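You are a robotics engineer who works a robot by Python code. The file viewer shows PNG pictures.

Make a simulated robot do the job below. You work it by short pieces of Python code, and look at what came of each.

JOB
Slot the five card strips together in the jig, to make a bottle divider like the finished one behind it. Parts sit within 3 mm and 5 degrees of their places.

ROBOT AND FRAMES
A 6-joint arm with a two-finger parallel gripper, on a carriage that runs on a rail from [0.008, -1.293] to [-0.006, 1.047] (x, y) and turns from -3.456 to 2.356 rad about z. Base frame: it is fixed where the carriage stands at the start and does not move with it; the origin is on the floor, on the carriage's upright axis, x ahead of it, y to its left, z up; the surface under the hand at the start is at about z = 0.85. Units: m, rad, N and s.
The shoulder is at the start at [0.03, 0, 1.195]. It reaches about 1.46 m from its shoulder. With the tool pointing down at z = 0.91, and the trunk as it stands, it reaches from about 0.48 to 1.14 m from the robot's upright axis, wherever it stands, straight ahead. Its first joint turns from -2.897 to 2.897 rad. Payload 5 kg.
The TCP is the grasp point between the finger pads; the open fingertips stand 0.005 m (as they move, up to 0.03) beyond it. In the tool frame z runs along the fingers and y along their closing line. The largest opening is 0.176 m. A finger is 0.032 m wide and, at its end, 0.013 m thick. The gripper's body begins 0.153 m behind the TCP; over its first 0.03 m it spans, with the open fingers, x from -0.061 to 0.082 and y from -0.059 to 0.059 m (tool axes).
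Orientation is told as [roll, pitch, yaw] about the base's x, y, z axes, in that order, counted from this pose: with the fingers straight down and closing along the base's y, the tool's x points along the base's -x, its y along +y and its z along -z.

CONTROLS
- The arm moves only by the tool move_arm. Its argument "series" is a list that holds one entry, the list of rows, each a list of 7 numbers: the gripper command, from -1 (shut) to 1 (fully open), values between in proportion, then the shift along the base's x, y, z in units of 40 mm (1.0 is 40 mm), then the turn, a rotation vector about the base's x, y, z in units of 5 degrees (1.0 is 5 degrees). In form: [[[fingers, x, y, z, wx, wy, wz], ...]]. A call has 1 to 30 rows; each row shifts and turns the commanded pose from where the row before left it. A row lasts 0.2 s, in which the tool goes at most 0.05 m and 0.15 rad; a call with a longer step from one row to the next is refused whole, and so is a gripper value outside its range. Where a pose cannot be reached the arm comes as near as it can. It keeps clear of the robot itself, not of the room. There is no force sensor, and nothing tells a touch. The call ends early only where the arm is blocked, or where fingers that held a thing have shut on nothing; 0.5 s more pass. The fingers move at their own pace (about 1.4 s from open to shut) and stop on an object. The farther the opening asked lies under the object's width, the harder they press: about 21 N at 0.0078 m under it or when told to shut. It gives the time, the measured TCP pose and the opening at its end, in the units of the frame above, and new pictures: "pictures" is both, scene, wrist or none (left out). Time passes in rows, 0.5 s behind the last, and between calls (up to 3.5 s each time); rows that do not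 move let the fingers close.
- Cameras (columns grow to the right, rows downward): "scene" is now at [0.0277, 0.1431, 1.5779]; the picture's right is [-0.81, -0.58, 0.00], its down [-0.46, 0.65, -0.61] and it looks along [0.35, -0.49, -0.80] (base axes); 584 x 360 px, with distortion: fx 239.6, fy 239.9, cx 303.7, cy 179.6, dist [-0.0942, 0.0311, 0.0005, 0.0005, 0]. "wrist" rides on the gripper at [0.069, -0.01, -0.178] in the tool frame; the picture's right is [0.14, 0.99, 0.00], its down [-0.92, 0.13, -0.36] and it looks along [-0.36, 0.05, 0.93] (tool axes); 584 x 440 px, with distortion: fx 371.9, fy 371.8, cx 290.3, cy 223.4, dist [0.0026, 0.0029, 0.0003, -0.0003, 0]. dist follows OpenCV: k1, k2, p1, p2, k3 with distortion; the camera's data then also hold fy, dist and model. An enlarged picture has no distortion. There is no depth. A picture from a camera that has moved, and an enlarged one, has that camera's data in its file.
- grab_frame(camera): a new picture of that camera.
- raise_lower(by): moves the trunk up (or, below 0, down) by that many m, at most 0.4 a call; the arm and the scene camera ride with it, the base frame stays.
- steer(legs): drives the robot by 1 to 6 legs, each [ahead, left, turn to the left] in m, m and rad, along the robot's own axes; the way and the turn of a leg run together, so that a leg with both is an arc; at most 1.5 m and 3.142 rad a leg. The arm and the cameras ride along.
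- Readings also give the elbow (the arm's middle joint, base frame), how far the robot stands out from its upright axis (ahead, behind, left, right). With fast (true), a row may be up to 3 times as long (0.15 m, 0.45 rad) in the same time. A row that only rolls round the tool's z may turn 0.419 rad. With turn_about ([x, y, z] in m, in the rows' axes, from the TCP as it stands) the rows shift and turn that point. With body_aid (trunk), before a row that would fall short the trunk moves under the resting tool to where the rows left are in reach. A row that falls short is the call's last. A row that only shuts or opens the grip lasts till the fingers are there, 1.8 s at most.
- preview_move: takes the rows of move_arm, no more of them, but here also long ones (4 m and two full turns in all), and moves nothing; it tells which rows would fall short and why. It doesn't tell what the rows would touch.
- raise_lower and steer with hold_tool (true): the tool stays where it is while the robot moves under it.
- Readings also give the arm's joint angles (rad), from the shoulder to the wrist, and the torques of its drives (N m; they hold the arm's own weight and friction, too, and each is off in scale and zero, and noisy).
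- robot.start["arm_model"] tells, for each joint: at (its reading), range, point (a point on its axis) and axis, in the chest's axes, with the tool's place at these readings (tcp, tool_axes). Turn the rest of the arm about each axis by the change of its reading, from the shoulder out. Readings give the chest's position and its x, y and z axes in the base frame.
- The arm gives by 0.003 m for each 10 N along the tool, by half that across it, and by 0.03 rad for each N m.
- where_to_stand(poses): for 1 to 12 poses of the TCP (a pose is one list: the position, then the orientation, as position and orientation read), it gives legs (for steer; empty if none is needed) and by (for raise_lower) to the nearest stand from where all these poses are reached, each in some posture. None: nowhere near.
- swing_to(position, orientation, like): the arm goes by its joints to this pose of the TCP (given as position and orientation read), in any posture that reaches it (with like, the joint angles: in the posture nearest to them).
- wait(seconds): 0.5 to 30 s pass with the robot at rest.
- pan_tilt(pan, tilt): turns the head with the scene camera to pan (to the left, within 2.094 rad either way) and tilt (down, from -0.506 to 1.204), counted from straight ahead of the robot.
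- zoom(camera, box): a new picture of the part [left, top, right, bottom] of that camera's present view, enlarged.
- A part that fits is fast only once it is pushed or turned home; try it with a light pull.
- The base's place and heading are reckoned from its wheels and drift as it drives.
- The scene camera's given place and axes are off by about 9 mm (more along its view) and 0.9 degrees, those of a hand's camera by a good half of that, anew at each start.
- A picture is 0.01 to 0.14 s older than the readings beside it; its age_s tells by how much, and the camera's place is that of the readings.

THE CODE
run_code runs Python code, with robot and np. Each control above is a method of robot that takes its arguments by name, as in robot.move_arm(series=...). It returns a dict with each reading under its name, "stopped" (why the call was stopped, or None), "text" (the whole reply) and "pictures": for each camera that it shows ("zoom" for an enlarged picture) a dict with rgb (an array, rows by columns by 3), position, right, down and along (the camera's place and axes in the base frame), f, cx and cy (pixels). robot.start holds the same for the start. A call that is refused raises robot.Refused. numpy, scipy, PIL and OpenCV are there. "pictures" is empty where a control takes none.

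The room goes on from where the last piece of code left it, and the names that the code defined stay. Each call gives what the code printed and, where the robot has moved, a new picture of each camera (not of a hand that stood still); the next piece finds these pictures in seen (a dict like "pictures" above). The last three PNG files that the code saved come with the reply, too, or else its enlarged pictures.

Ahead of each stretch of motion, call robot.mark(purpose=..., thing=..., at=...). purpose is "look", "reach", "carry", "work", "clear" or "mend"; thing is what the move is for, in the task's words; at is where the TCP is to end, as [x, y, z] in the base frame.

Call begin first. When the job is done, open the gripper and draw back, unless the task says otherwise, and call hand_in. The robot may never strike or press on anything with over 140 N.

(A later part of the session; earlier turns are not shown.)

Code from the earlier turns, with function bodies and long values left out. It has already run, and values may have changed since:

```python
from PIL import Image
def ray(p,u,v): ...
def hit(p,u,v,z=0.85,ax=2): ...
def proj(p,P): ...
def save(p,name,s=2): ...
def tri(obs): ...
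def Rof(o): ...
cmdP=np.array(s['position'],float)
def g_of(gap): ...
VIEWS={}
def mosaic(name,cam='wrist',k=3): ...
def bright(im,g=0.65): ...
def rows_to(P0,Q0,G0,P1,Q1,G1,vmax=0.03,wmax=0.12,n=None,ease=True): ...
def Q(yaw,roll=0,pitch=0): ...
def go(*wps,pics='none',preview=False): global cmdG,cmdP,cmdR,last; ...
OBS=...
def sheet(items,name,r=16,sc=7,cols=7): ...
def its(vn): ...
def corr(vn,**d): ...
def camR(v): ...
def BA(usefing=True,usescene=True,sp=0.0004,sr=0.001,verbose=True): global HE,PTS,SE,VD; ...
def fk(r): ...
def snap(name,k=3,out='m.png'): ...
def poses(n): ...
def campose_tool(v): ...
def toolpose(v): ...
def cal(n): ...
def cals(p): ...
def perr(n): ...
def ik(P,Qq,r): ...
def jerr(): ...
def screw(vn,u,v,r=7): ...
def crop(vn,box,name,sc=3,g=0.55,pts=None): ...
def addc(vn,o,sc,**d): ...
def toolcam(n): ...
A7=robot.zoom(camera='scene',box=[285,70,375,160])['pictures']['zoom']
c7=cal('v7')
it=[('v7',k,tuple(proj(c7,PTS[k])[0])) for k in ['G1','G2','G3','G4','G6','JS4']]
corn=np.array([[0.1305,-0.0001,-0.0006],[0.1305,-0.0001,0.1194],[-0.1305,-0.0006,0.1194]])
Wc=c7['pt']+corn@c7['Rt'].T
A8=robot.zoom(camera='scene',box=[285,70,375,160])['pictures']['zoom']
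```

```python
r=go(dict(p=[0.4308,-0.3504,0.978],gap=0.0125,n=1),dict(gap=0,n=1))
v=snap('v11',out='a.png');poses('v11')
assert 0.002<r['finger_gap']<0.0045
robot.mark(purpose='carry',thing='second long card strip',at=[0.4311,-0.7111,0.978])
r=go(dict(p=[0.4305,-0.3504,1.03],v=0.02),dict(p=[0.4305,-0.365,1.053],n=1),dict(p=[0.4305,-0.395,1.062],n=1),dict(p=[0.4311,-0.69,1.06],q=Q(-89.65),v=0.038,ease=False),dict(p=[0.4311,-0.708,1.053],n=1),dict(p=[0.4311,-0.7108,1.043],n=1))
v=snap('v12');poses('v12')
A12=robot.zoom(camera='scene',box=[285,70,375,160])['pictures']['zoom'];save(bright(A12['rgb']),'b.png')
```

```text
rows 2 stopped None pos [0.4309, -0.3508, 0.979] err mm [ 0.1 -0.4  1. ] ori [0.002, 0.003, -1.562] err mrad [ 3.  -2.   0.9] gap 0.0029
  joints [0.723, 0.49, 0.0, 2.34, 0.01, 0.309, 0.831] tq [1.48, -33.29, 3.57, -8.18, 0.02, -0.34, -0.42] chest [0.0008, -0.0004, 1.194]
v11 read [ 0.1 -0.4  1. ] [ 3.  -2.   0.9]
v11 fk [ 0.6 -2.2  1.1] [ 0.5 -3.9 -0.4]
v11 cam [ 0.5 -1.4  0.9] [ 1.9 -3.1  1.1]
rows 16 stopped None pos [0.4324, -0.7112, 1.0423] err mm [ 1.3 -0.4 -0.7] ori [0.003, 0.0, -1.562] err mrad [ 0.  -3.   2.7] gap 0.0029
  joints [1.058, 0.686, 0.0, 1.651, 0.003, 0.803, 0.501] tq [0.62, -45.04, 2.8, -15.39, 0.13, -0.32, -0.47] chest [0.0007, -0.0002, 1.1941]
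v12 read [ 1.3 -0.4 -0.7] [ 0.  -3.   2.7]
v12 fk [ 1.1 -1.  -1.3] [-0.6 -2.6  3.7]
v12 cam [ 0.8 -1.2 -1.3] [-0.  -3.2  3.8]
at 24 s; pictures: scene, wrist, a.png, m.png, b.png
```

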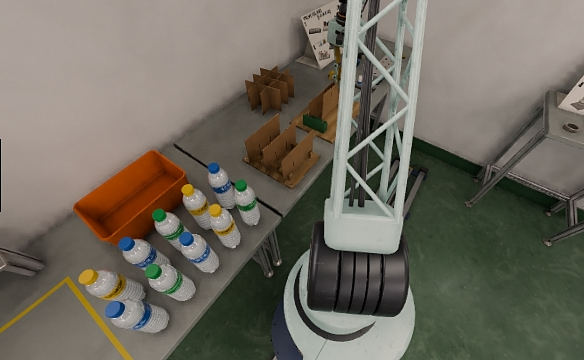

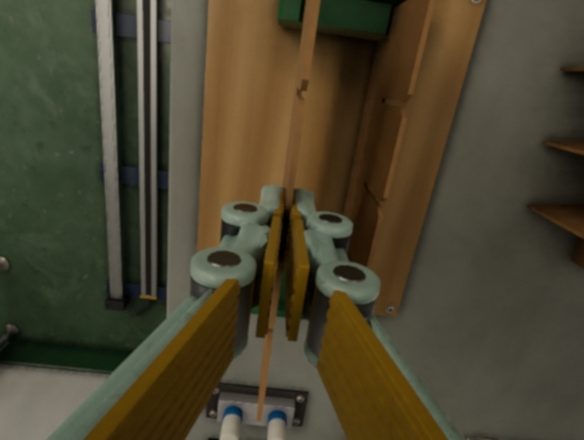

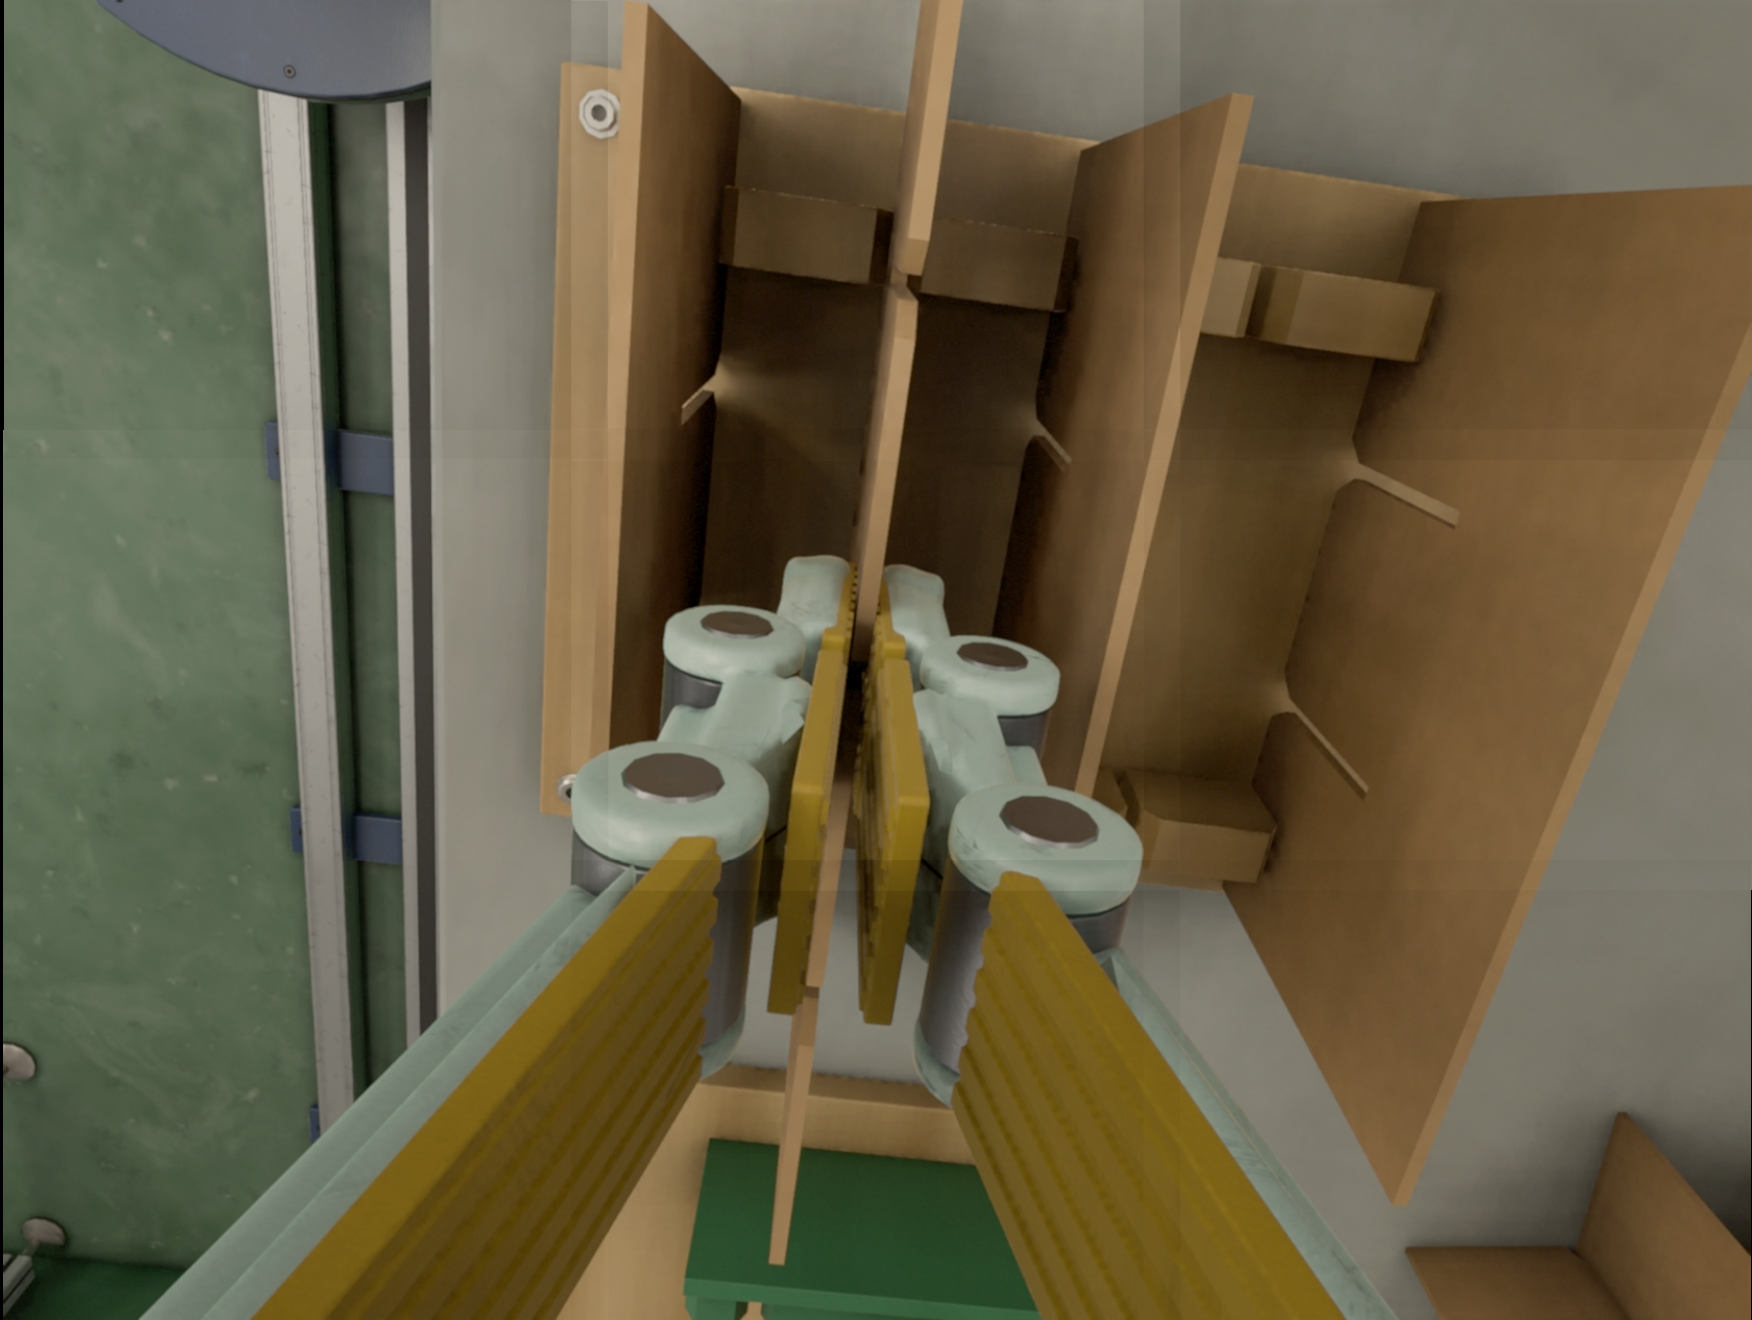

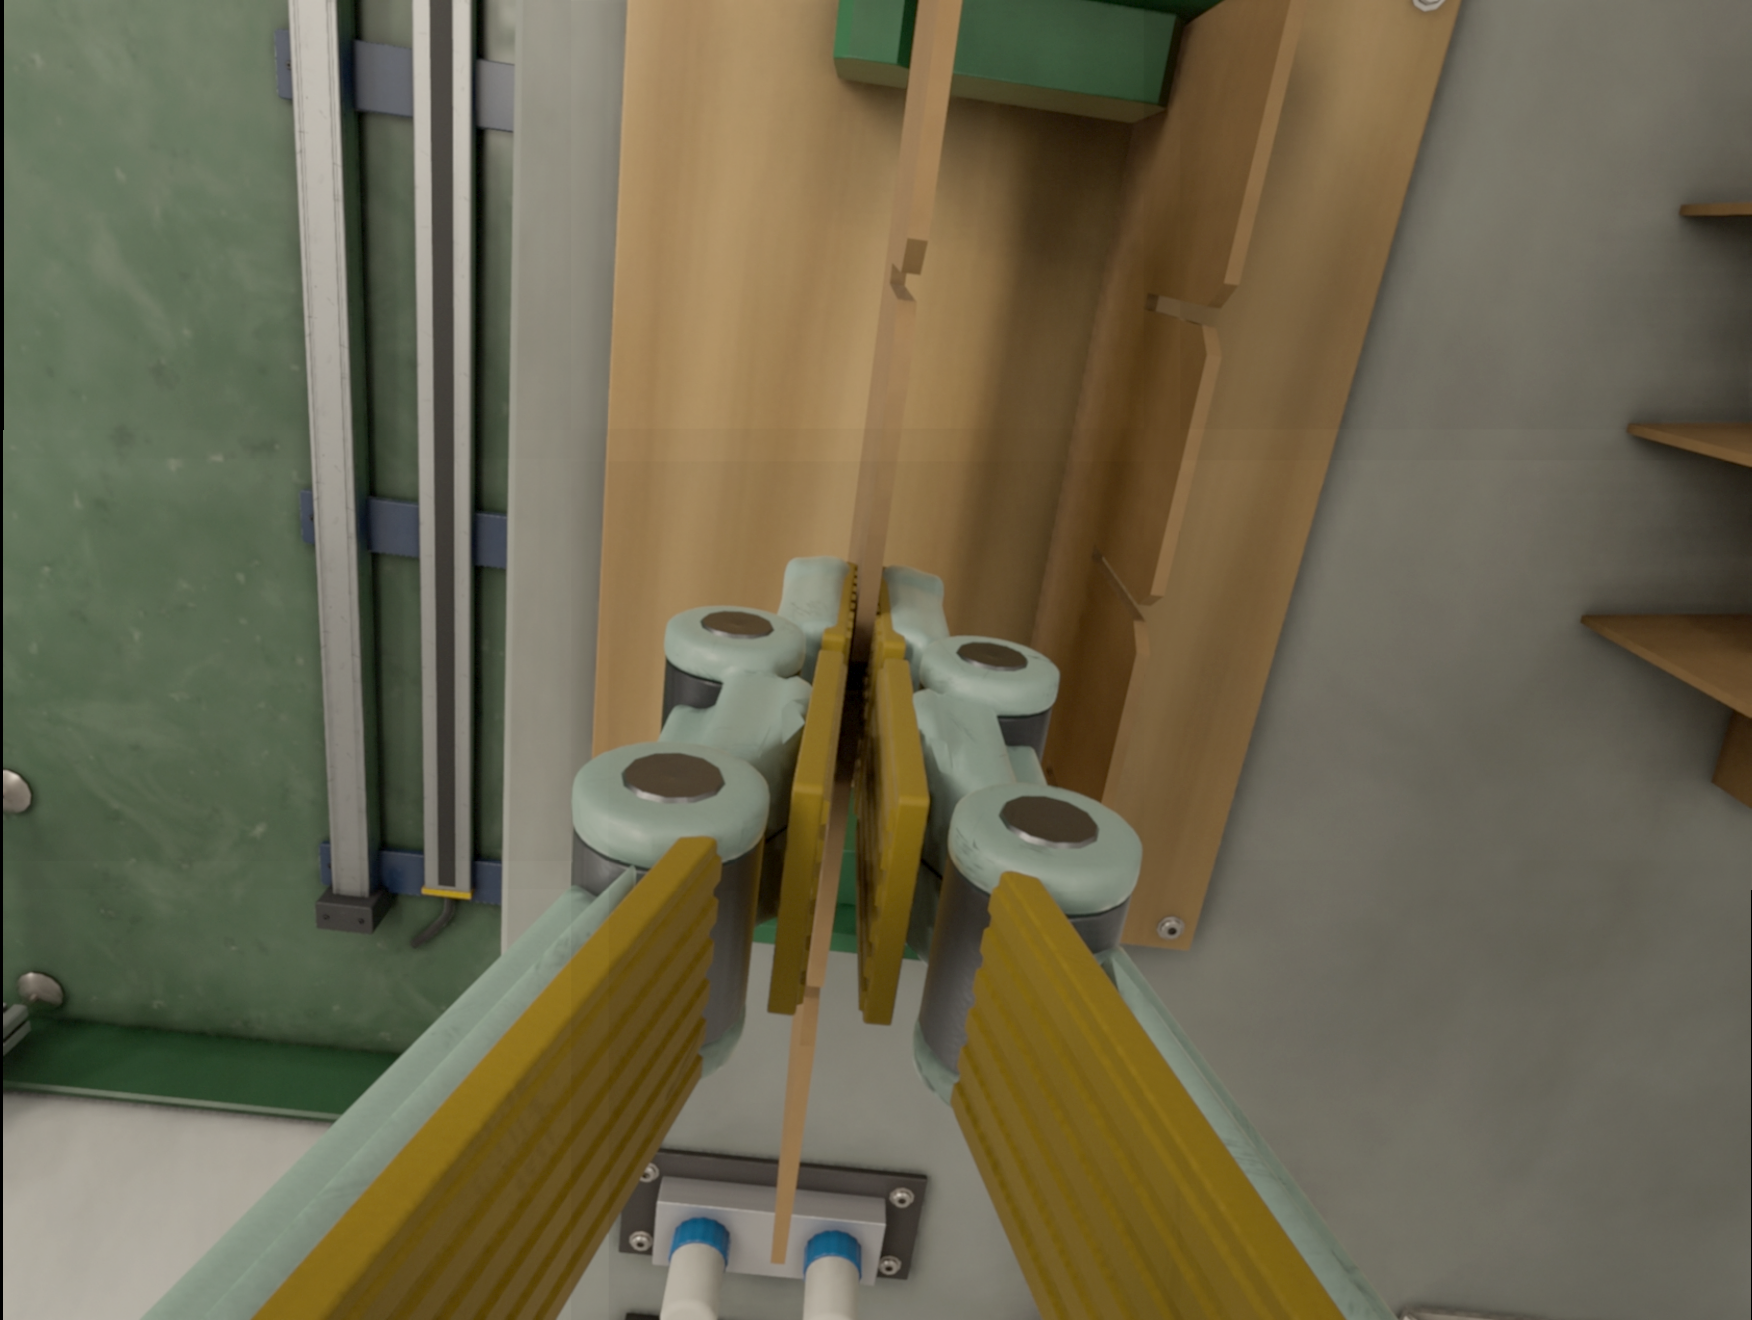

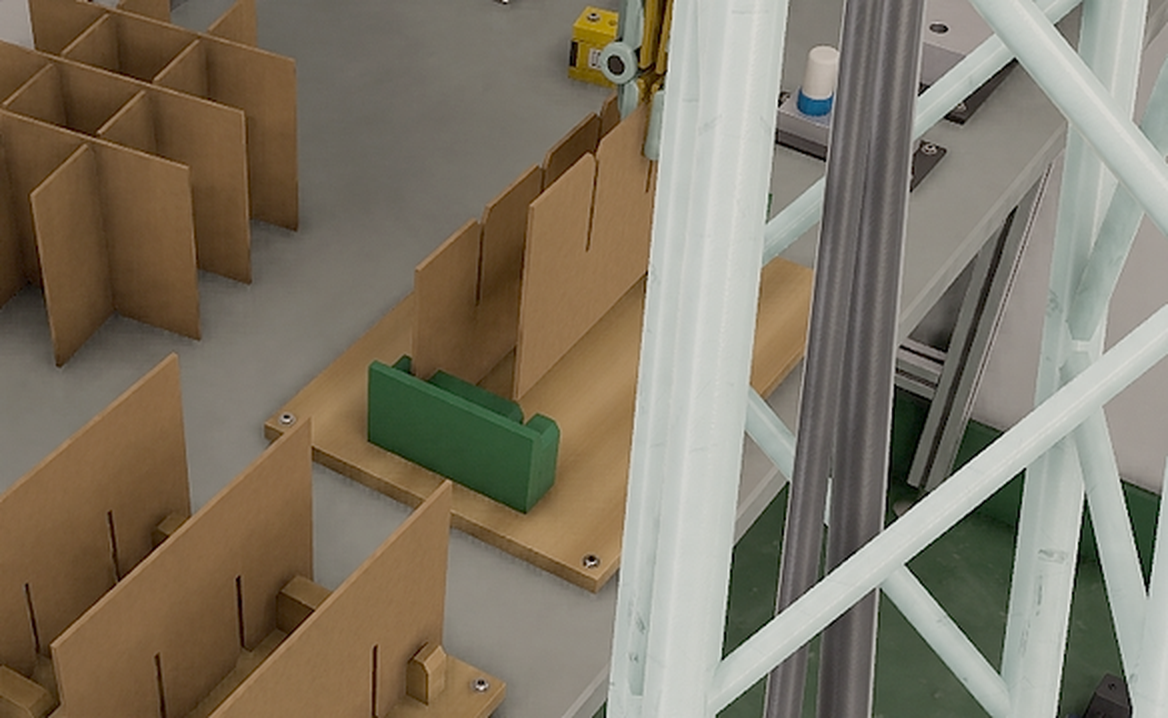

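```python
Image.fromarray(np.hstack([crop(n,[860,0,980,360],None,3.5,g=0.8) for n in ['v7','v12','v9']])).save('a.png')
OBS['v12']=dict(JS3=screw('v12',1171,930))
c=cal('v12')
sheet([('v12',k,tuple(proj(c,PTS[k])[0])) for k in ['G1','G2','G4','G4b']]+[('v9',k,tuple(proj(cal('v9'),PTS[k])[0])) for k in ['G3','G4','G6','JS4','FB','F1']],'b.png',cols=5)
```

```text
at 24 s; pictures: a.png, b.png
```

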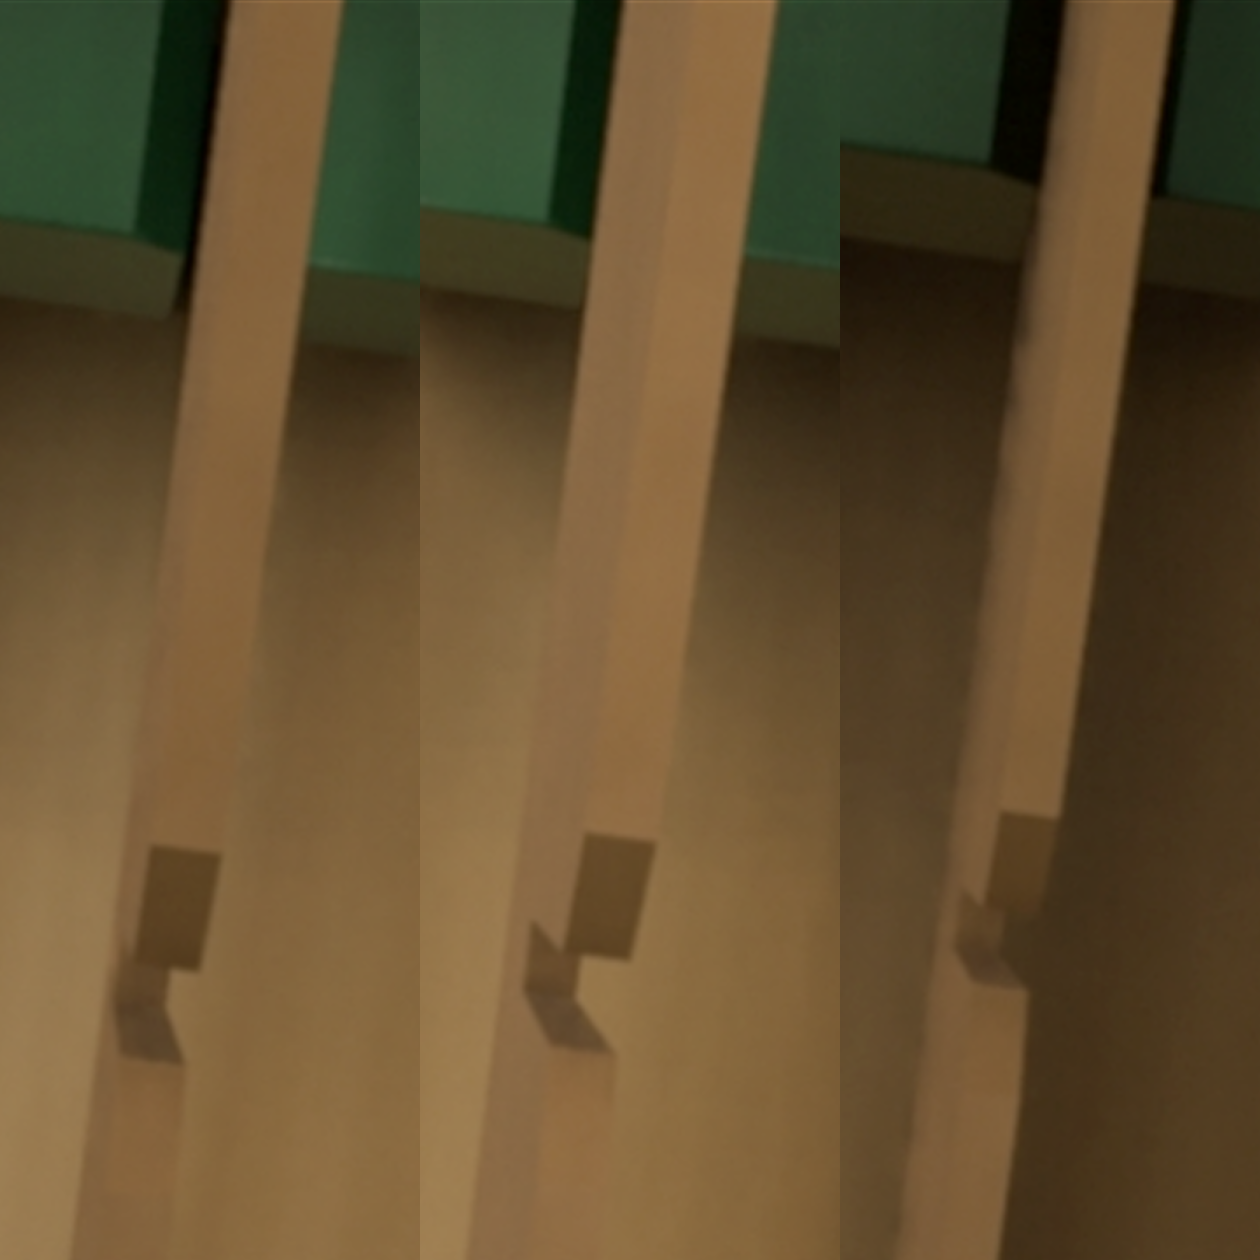

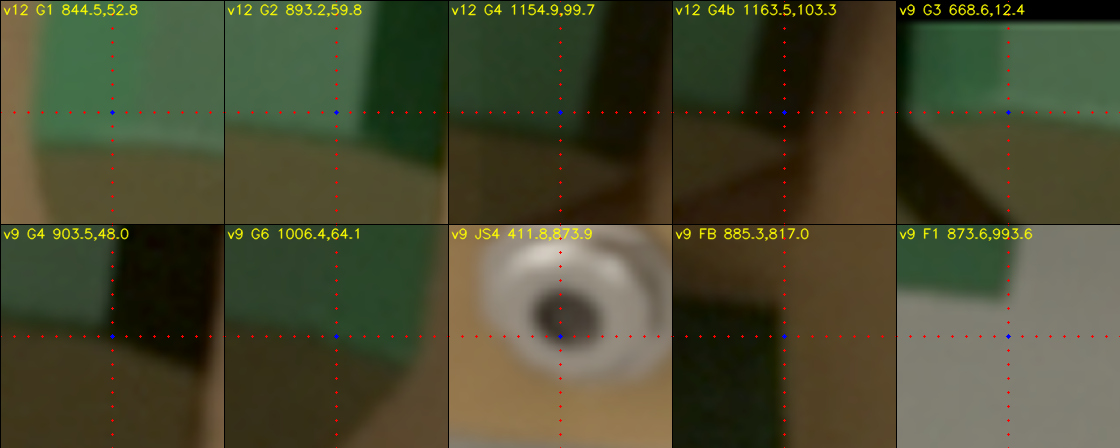

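```python
OBS['v12'].update(G1=(847.0,56.8),G2=(896.2,63.7),G4=(1157.5,103.6))
OBS['v9']=dict(G3=(667.5,11.6),G4=(902.3,46.5),G6=(1006.0,62.5),JS4=screw('v9',413,871),FB=(884.6,812.3),F1=(873.3,988.5))
r=go(dict(p=[0.4322,-0.7109,1.034],n=1),dict(p=[0.4322,-0.7109,1.012],n=3,ease=False),dict(p=[0.4312,-0.7109,0.984],n=2),dict(p=[0.4311,-0.7109,0.978],n=1))
v=snap('v13');poses('v13')
A13=robot.zoom(camera='scene',box=[285,70,375,160])['pictures']['zoom'];save(bright(A13['rgb']),'a.png')
```

```text
rows 7 stopped None pos [0.4302, -0.7119, 0.9793] err mm [-0.9 -1.   1.3] ori [-0.001, 0.002, -1.563] err mrad [2.  1.  1.7] gap 0.0029
  joints [1.058, 0.75, 0.0, 1.679, 0.0, 0.714, 0.504] tq [1.24, -48.02, 2.37, -13.62, 0.08, -0.65, -0.5] chest [0.0007, -0.0006, 1.194]
v13 read [-0.9 -1.   1.3] [2.  1.  1.7]
v13 fk [ 0.3 -1.5  1.1] [1.2 0.8 2.7]
v13 cam [-0.3 -1.3  0.9] [2.4 0.7 2.3]
at 26 s; pictures: scene, wrist, m.png, a.png
```

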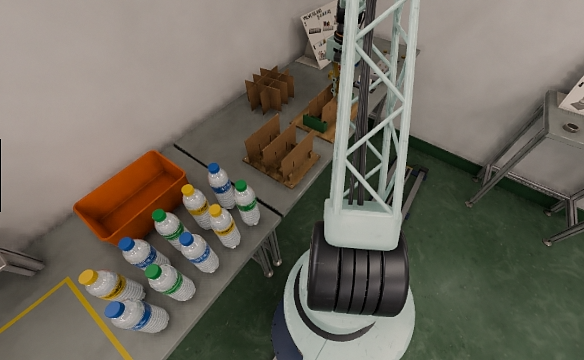

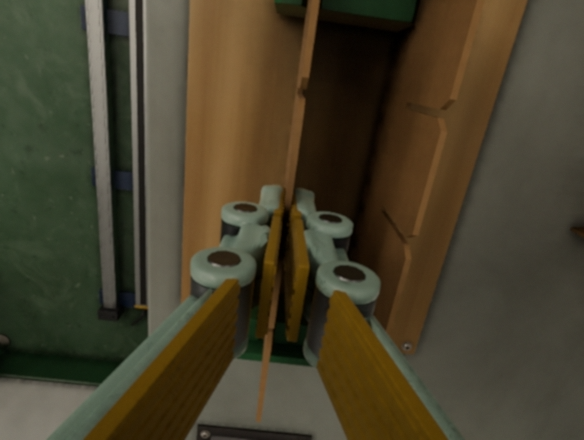

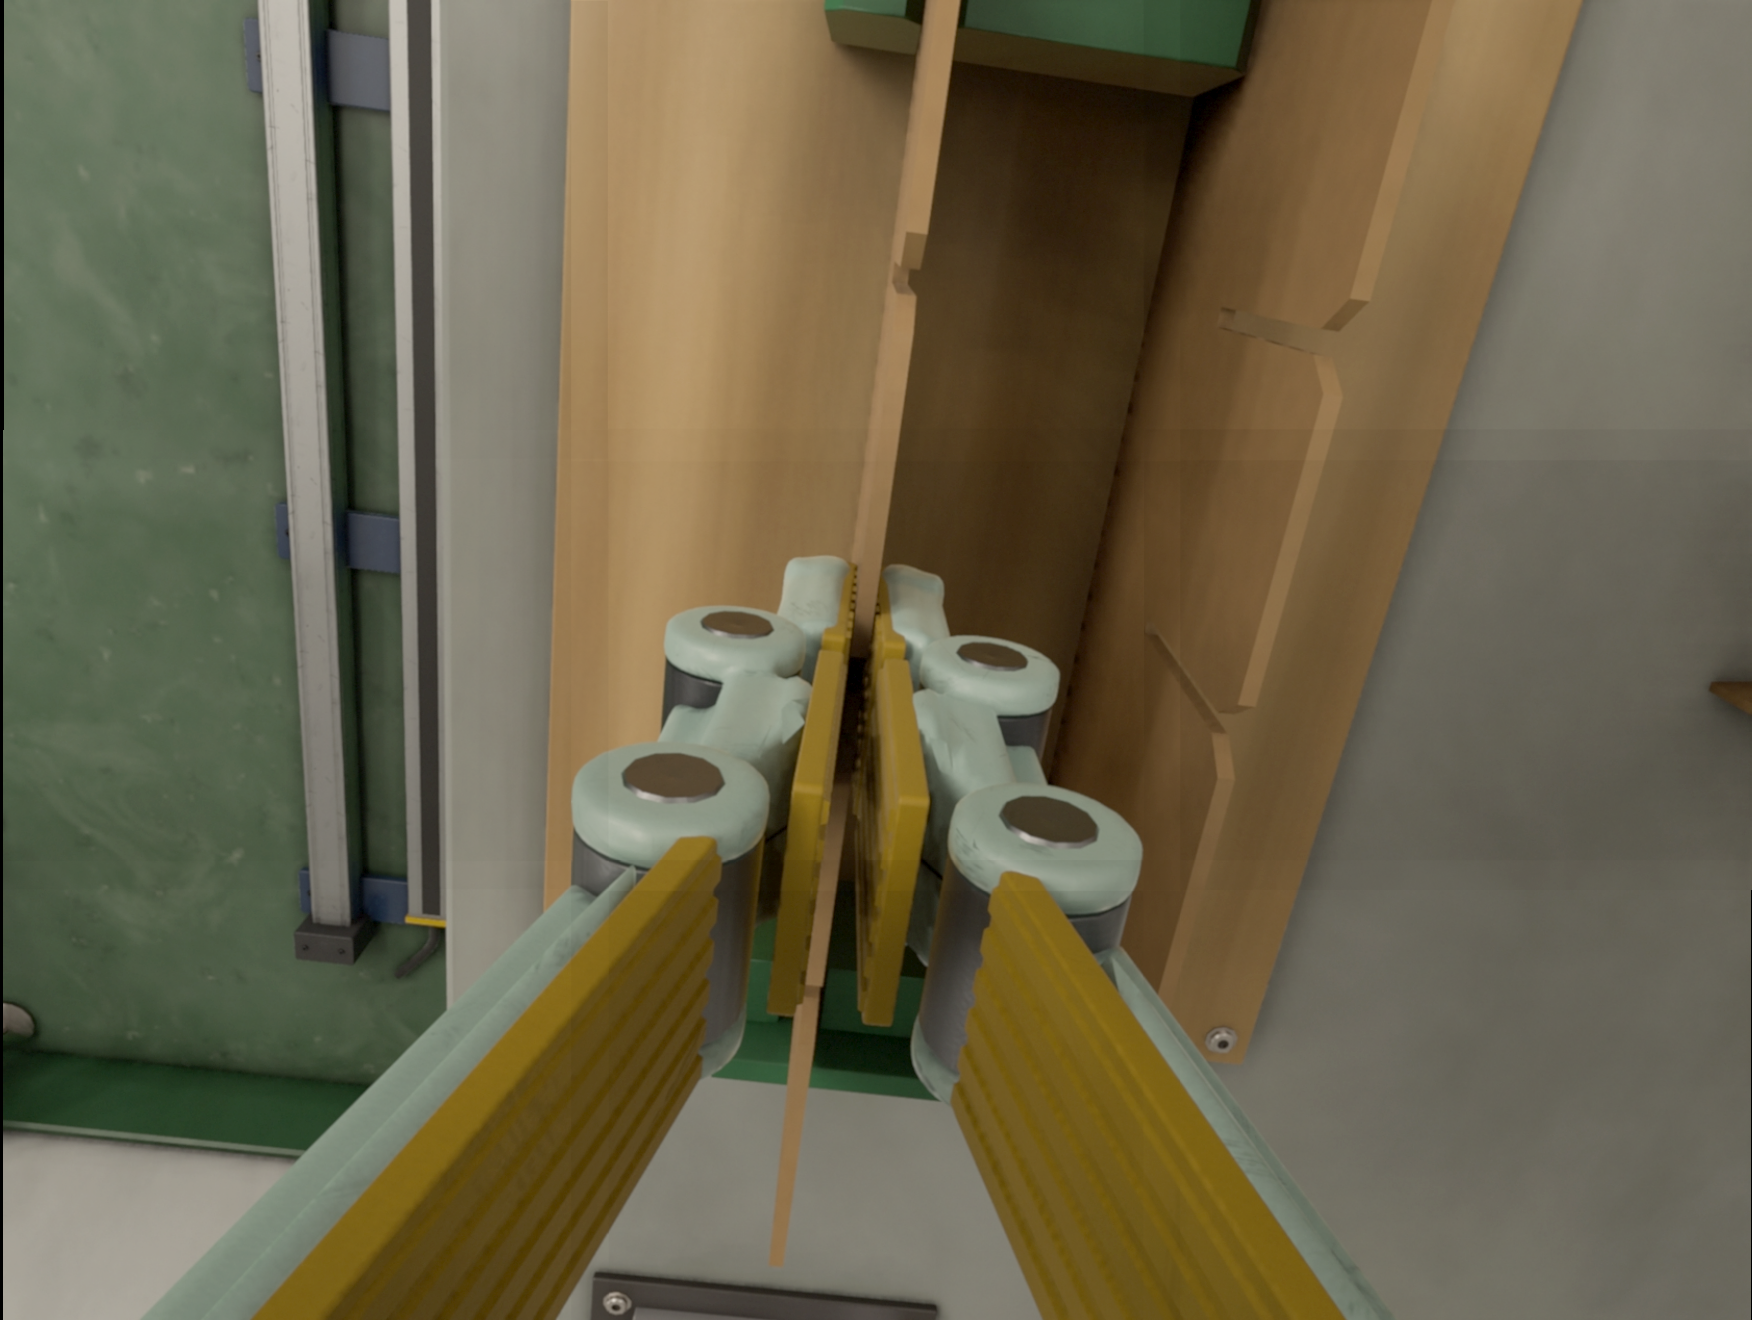

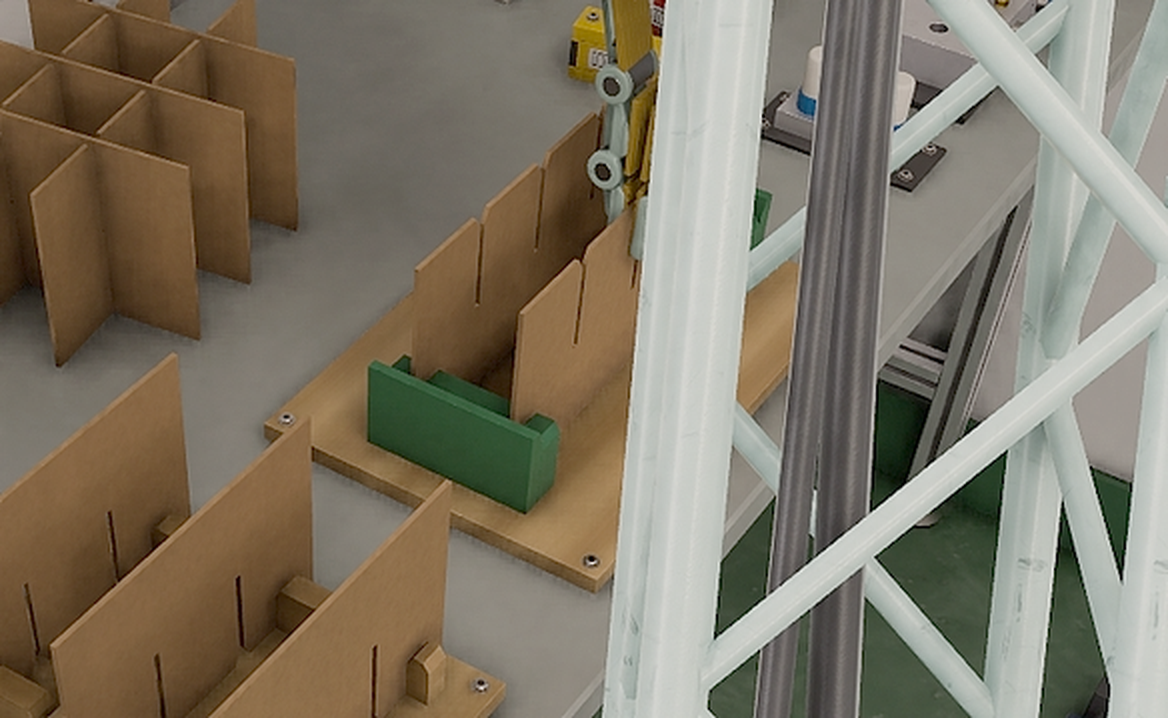

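```python
robot.mark(purpose='clear',thing='second long card strip',at=[0.4311,-0.7109,1.022])
r=go(dict(gap=0.02,n=1),dict(p=[0.4311,-0.7109,1.022],n=2))
v=snap('v14',out='a.png')
robot.mark(purpose='reach',thing='first short card strip',at=[0.3878,-0.351,0.978])
def to_rack(x,y):
    p0=cmdP.copy();d=np.array([x,y])-p0[:2];d/=np.linalg.norm(d)
    return go(dict(p=[*(p0[:2]+0.02*d),1.04],n=1),dict(p=[x-0.026*d[0],y-0.026*d[1],1.04],q=Q(-89.6),v=0.04,w=0.148,ease=False),dict(p=[x-0.004*d[0],y-0.004*d[1],1.03],n=1),dict(p=[x,y,1.012],n=1),dict(p=[x,y,0.984],gap=0.016,n=2),dict(p=[x,y,0.977],n=1))
r=to_rack(0.3880,-0.3512)
v=snap('v15');poses('v15')
A15=robot.zoom(camera='scene',box=[285,70,375,160])['pictures']['zoom']
```

```text
rows 3 stopped None pos [0.4327, -0.7113, 1.0238] err mm [ 1.6 -0.4  1.8] ori [0.001, 0.0, -1.563] err mrad [ 0.  -1.   1.7] gap 0.0199
  joints [1.056, 0.703, 0.0, 1.662, 0.002, 0.775, 0.504] tq [2.5, -46.74, 2.93, -13.98, 0.08, -0.35, -0.42] chest [0.0009, -0.0006, 1.194]
rows 14 stopped None pos [0.3872, -0.3518, 0.9768] err mm [-0.8 -0.6 -0.2] ori [-0.002, 0.004, -1.563] err mrad [4.  2.  0.8] gap 0.0161
  joints [0.778, 0.473, 0.0, 2.405, 0.009, 0.269, 0.775] tq [1.28, -30.96, 3.1, -7.2, 0.05, -0.36, -0.43] chest [0.0005, -0.0003, 1.1941]
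v15 read [-0.8 -0.6 -0.2] [4.  2.  0.8]
v15 fk [-0.6  0.3 -0.4] [5.3 2.  2.3]
v15 cam [-1.2 -0.4 -0.1] [4.7 1.5 1.9]
at 30 s; pictures: scene, wrist, a.png, m.png
```

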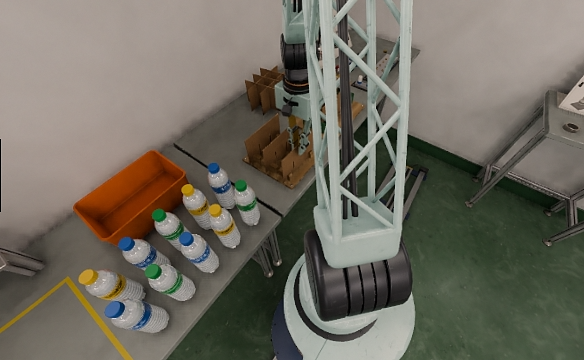

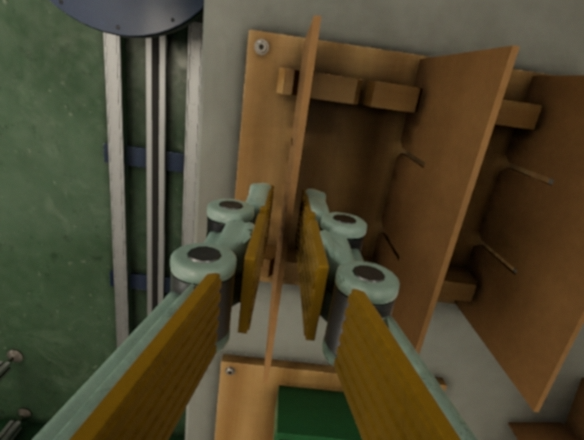

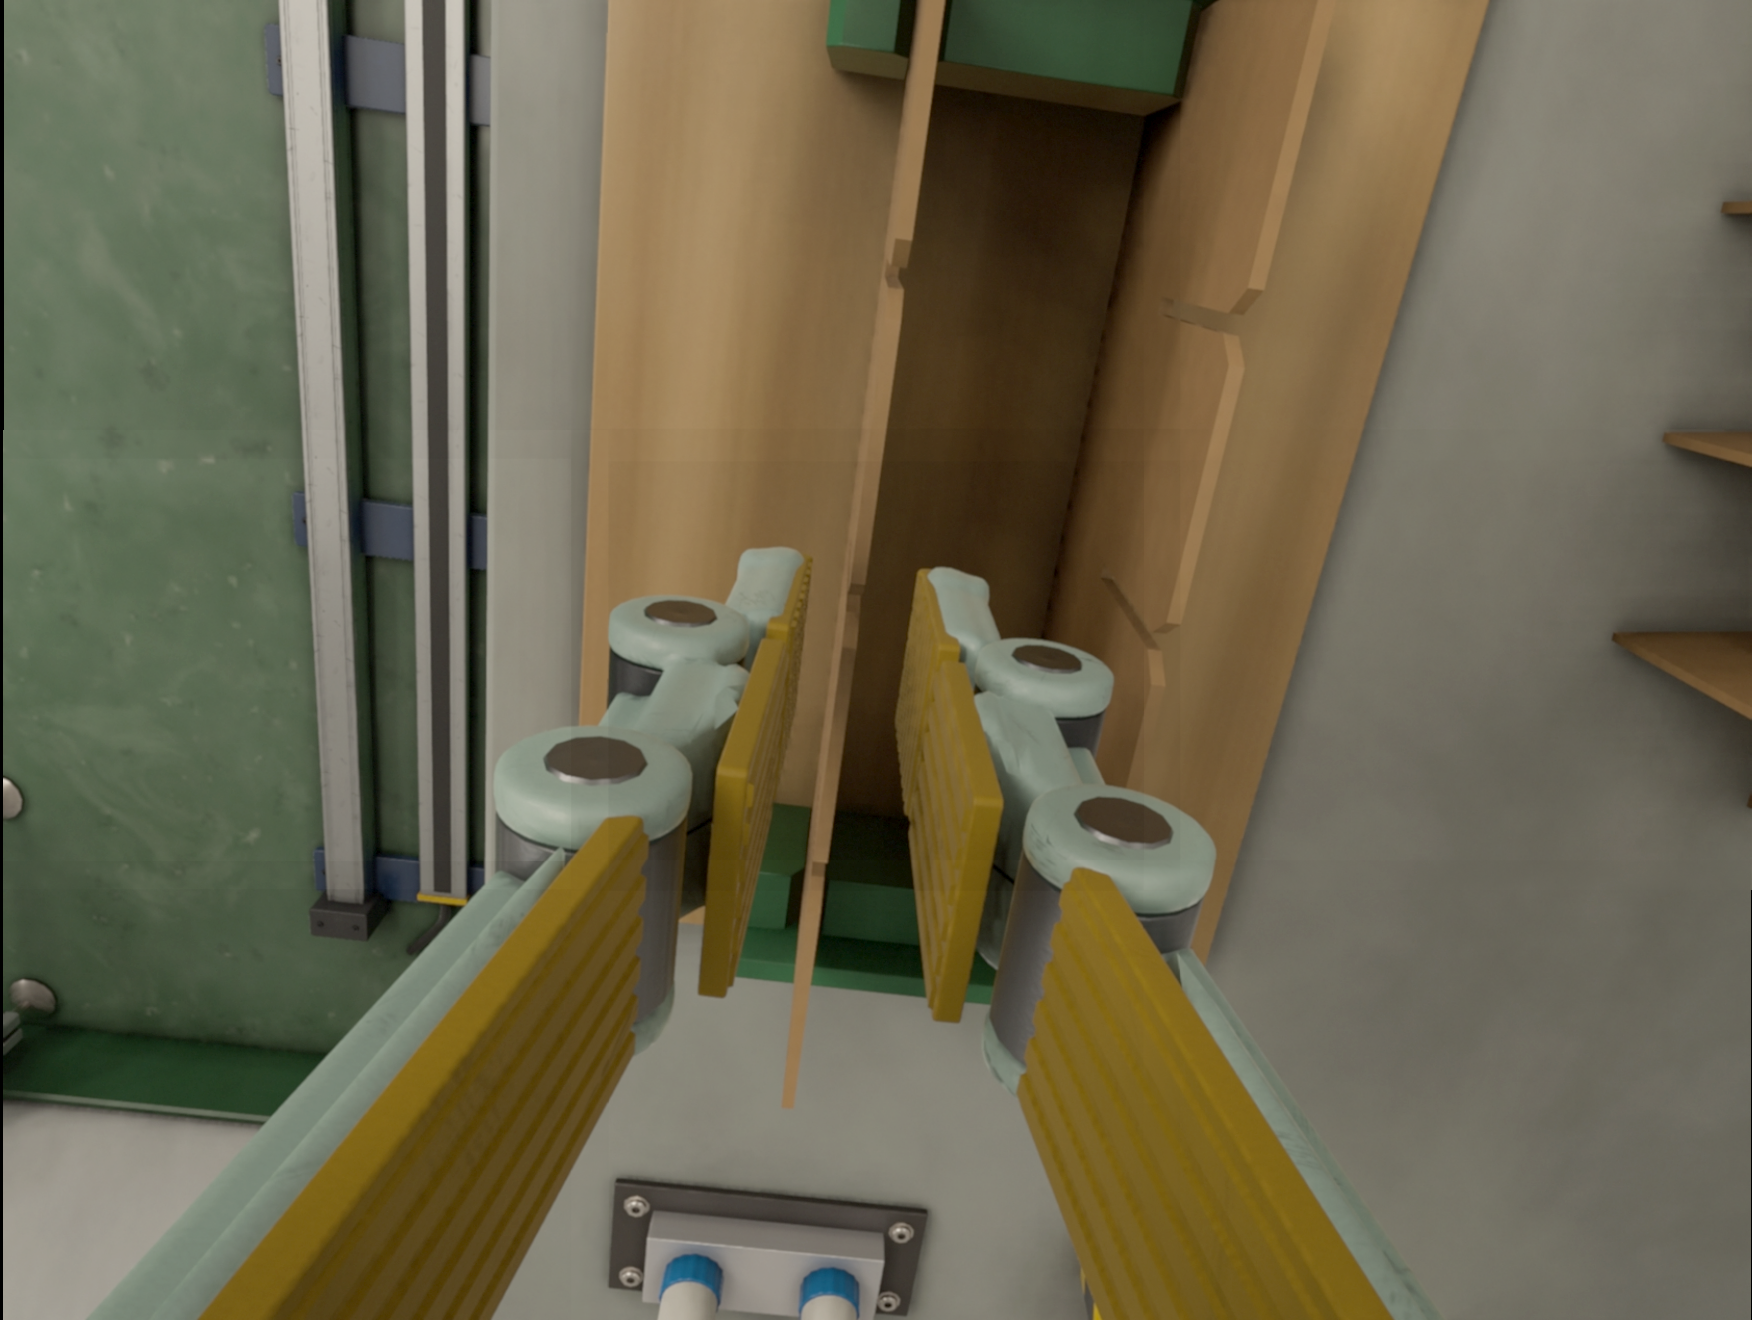

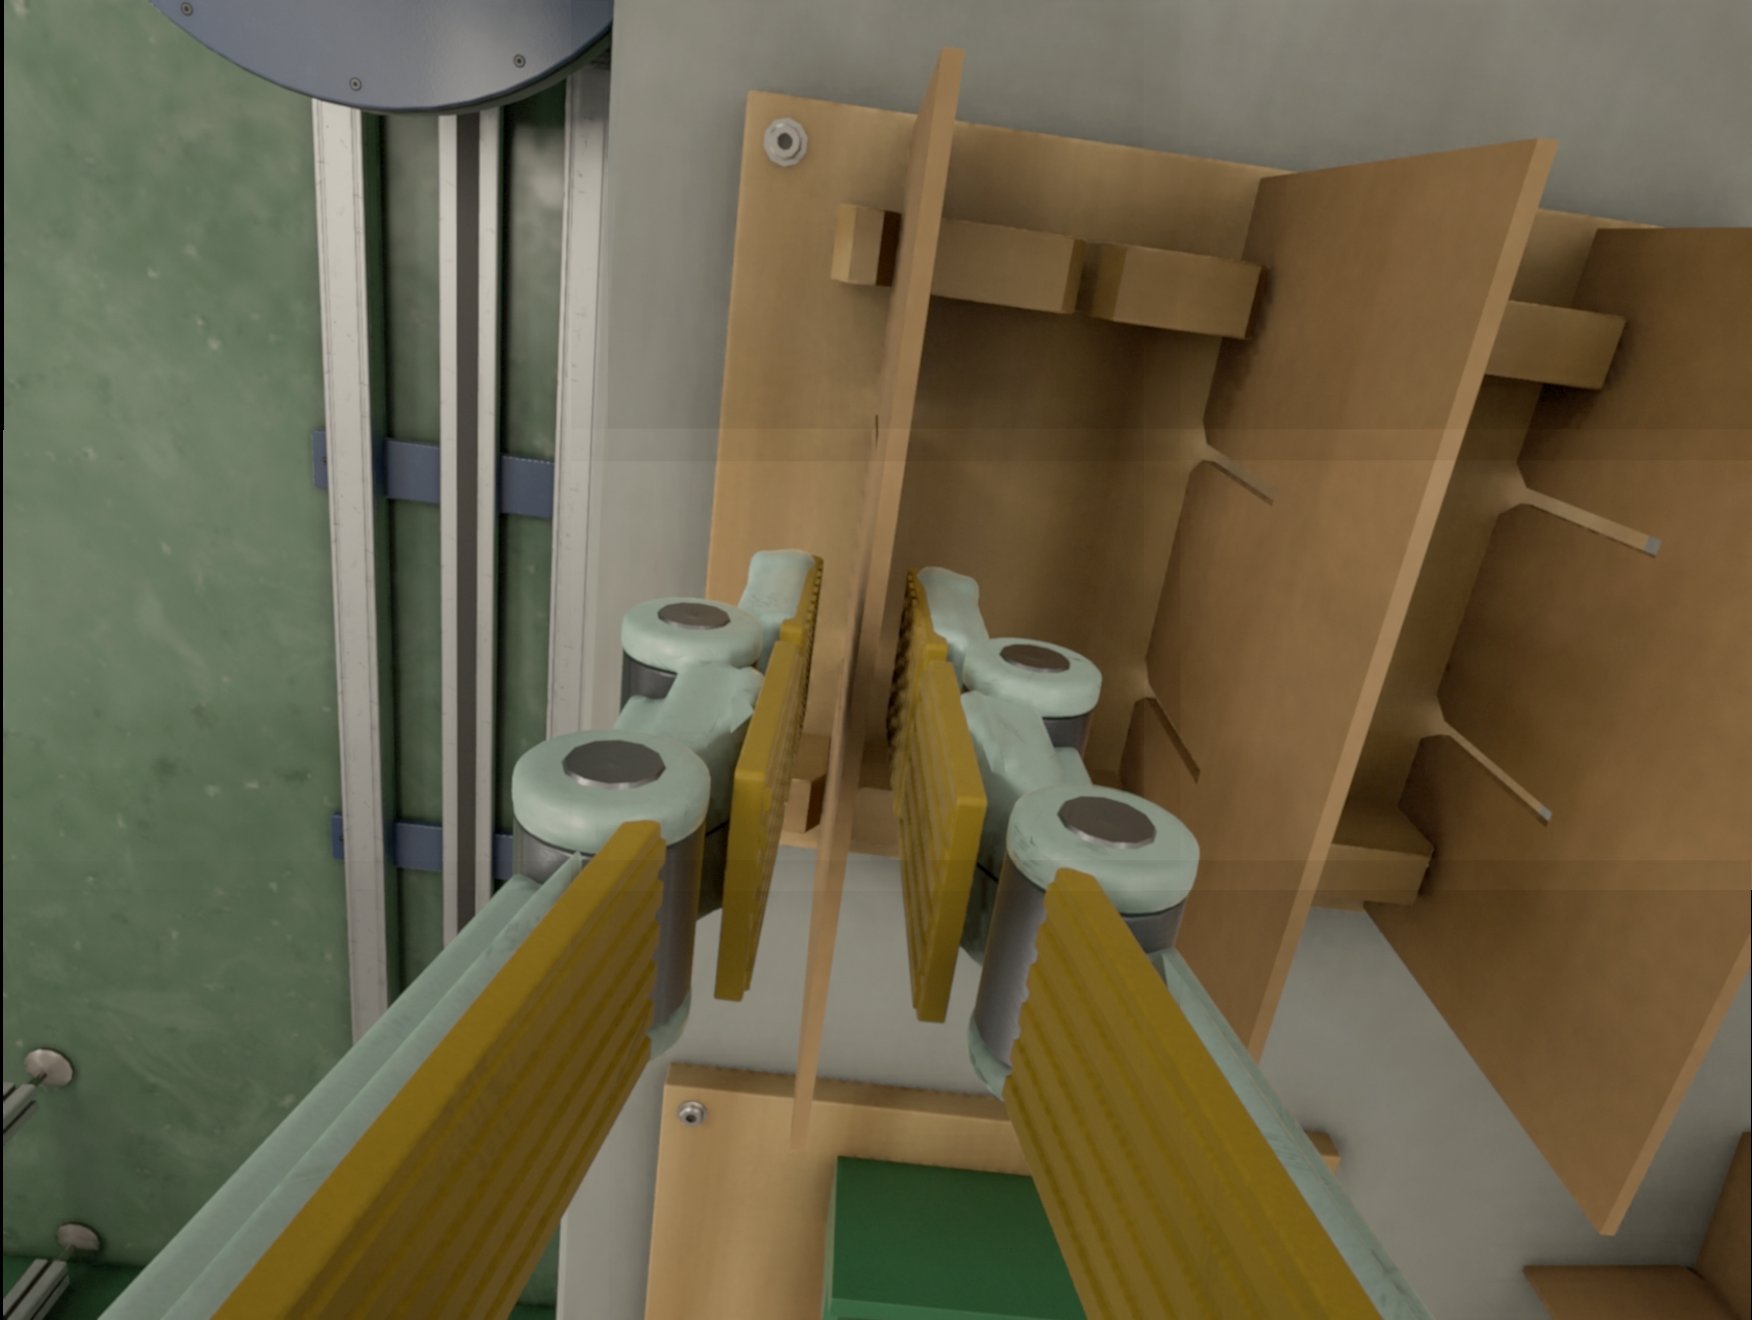

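```python
r=go(dict(gap=0,n=1))
v=snap('v16',out=None);poses('v16')
OBS['v13']=dict(JS3=screw('v13',1222,1043),G1=(835,8),G2=(905,15),G3=(963,27),G4=(1236,67),Ac1=(1361,300),Ac2=(1332,398),As1=(1226,319),Ac3=(1247,707),Ac4=(1224,777))
OBS['v14']=dict(G1=(836,44),G2=(893,50),G3=(944,61),G4=(1174,96),Ac1=(1255,291),Ac2=(1236,369),Ac3=(1172,625),Ac4=(1157,686),Bc1=(903,240),Bb=(788,1108))
OBS['v12'].update(Ac1=(1233,284),Ac2=(1215,355),Ac3=(1157,596),Ac4=(1143,655))
OBS['v9'].update(Ac1=(914,233),Ab=(796,1104))
OBS['v15']=dict(S1a=(953,49),S1b=(798,1148),S3a=(1548,141),S5b=(1607,1236),JS2=screw('v15',690,1117),RS3=(785,141))
sheet(its('v13')[1:]+its('v14')+its('v12')[4:]+its('v9')[6:]+its('v15')+[('v16','a',(942,48)),('v16','b',(791,1147))],'a.png')
save(bright(v['rgb']),'m.png',0.6)
```

```text
rows 1 stopped None pos [0.3874, -0.3517, 0.9767] err mm [-0.6 -0.5 -0.3] ori [-0.001, 0.004, -1.563] err mrad [4.  1.  0.8] gap 0.0026
  joints [0.778, 0.471, 0.0, 2.405, 0.009, 0.269, 0.775] tq [1.55, -31.52, 2.78, -6.68, 0.03, -0.49, -0.47] chest [0.0007, -0.0004, 1.194]
v16 read [-0.6 -0.5 -0.3] [4.  1.  0.8]
v16 fk [-0.1 -0.   0.4] [4.  0.8 2.3]
v16 cam [-0.9 -0.5  0.1] [4.2 0.6 1.8]
at 31 s; pictures: scene, wrist, a.png, m.png
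```

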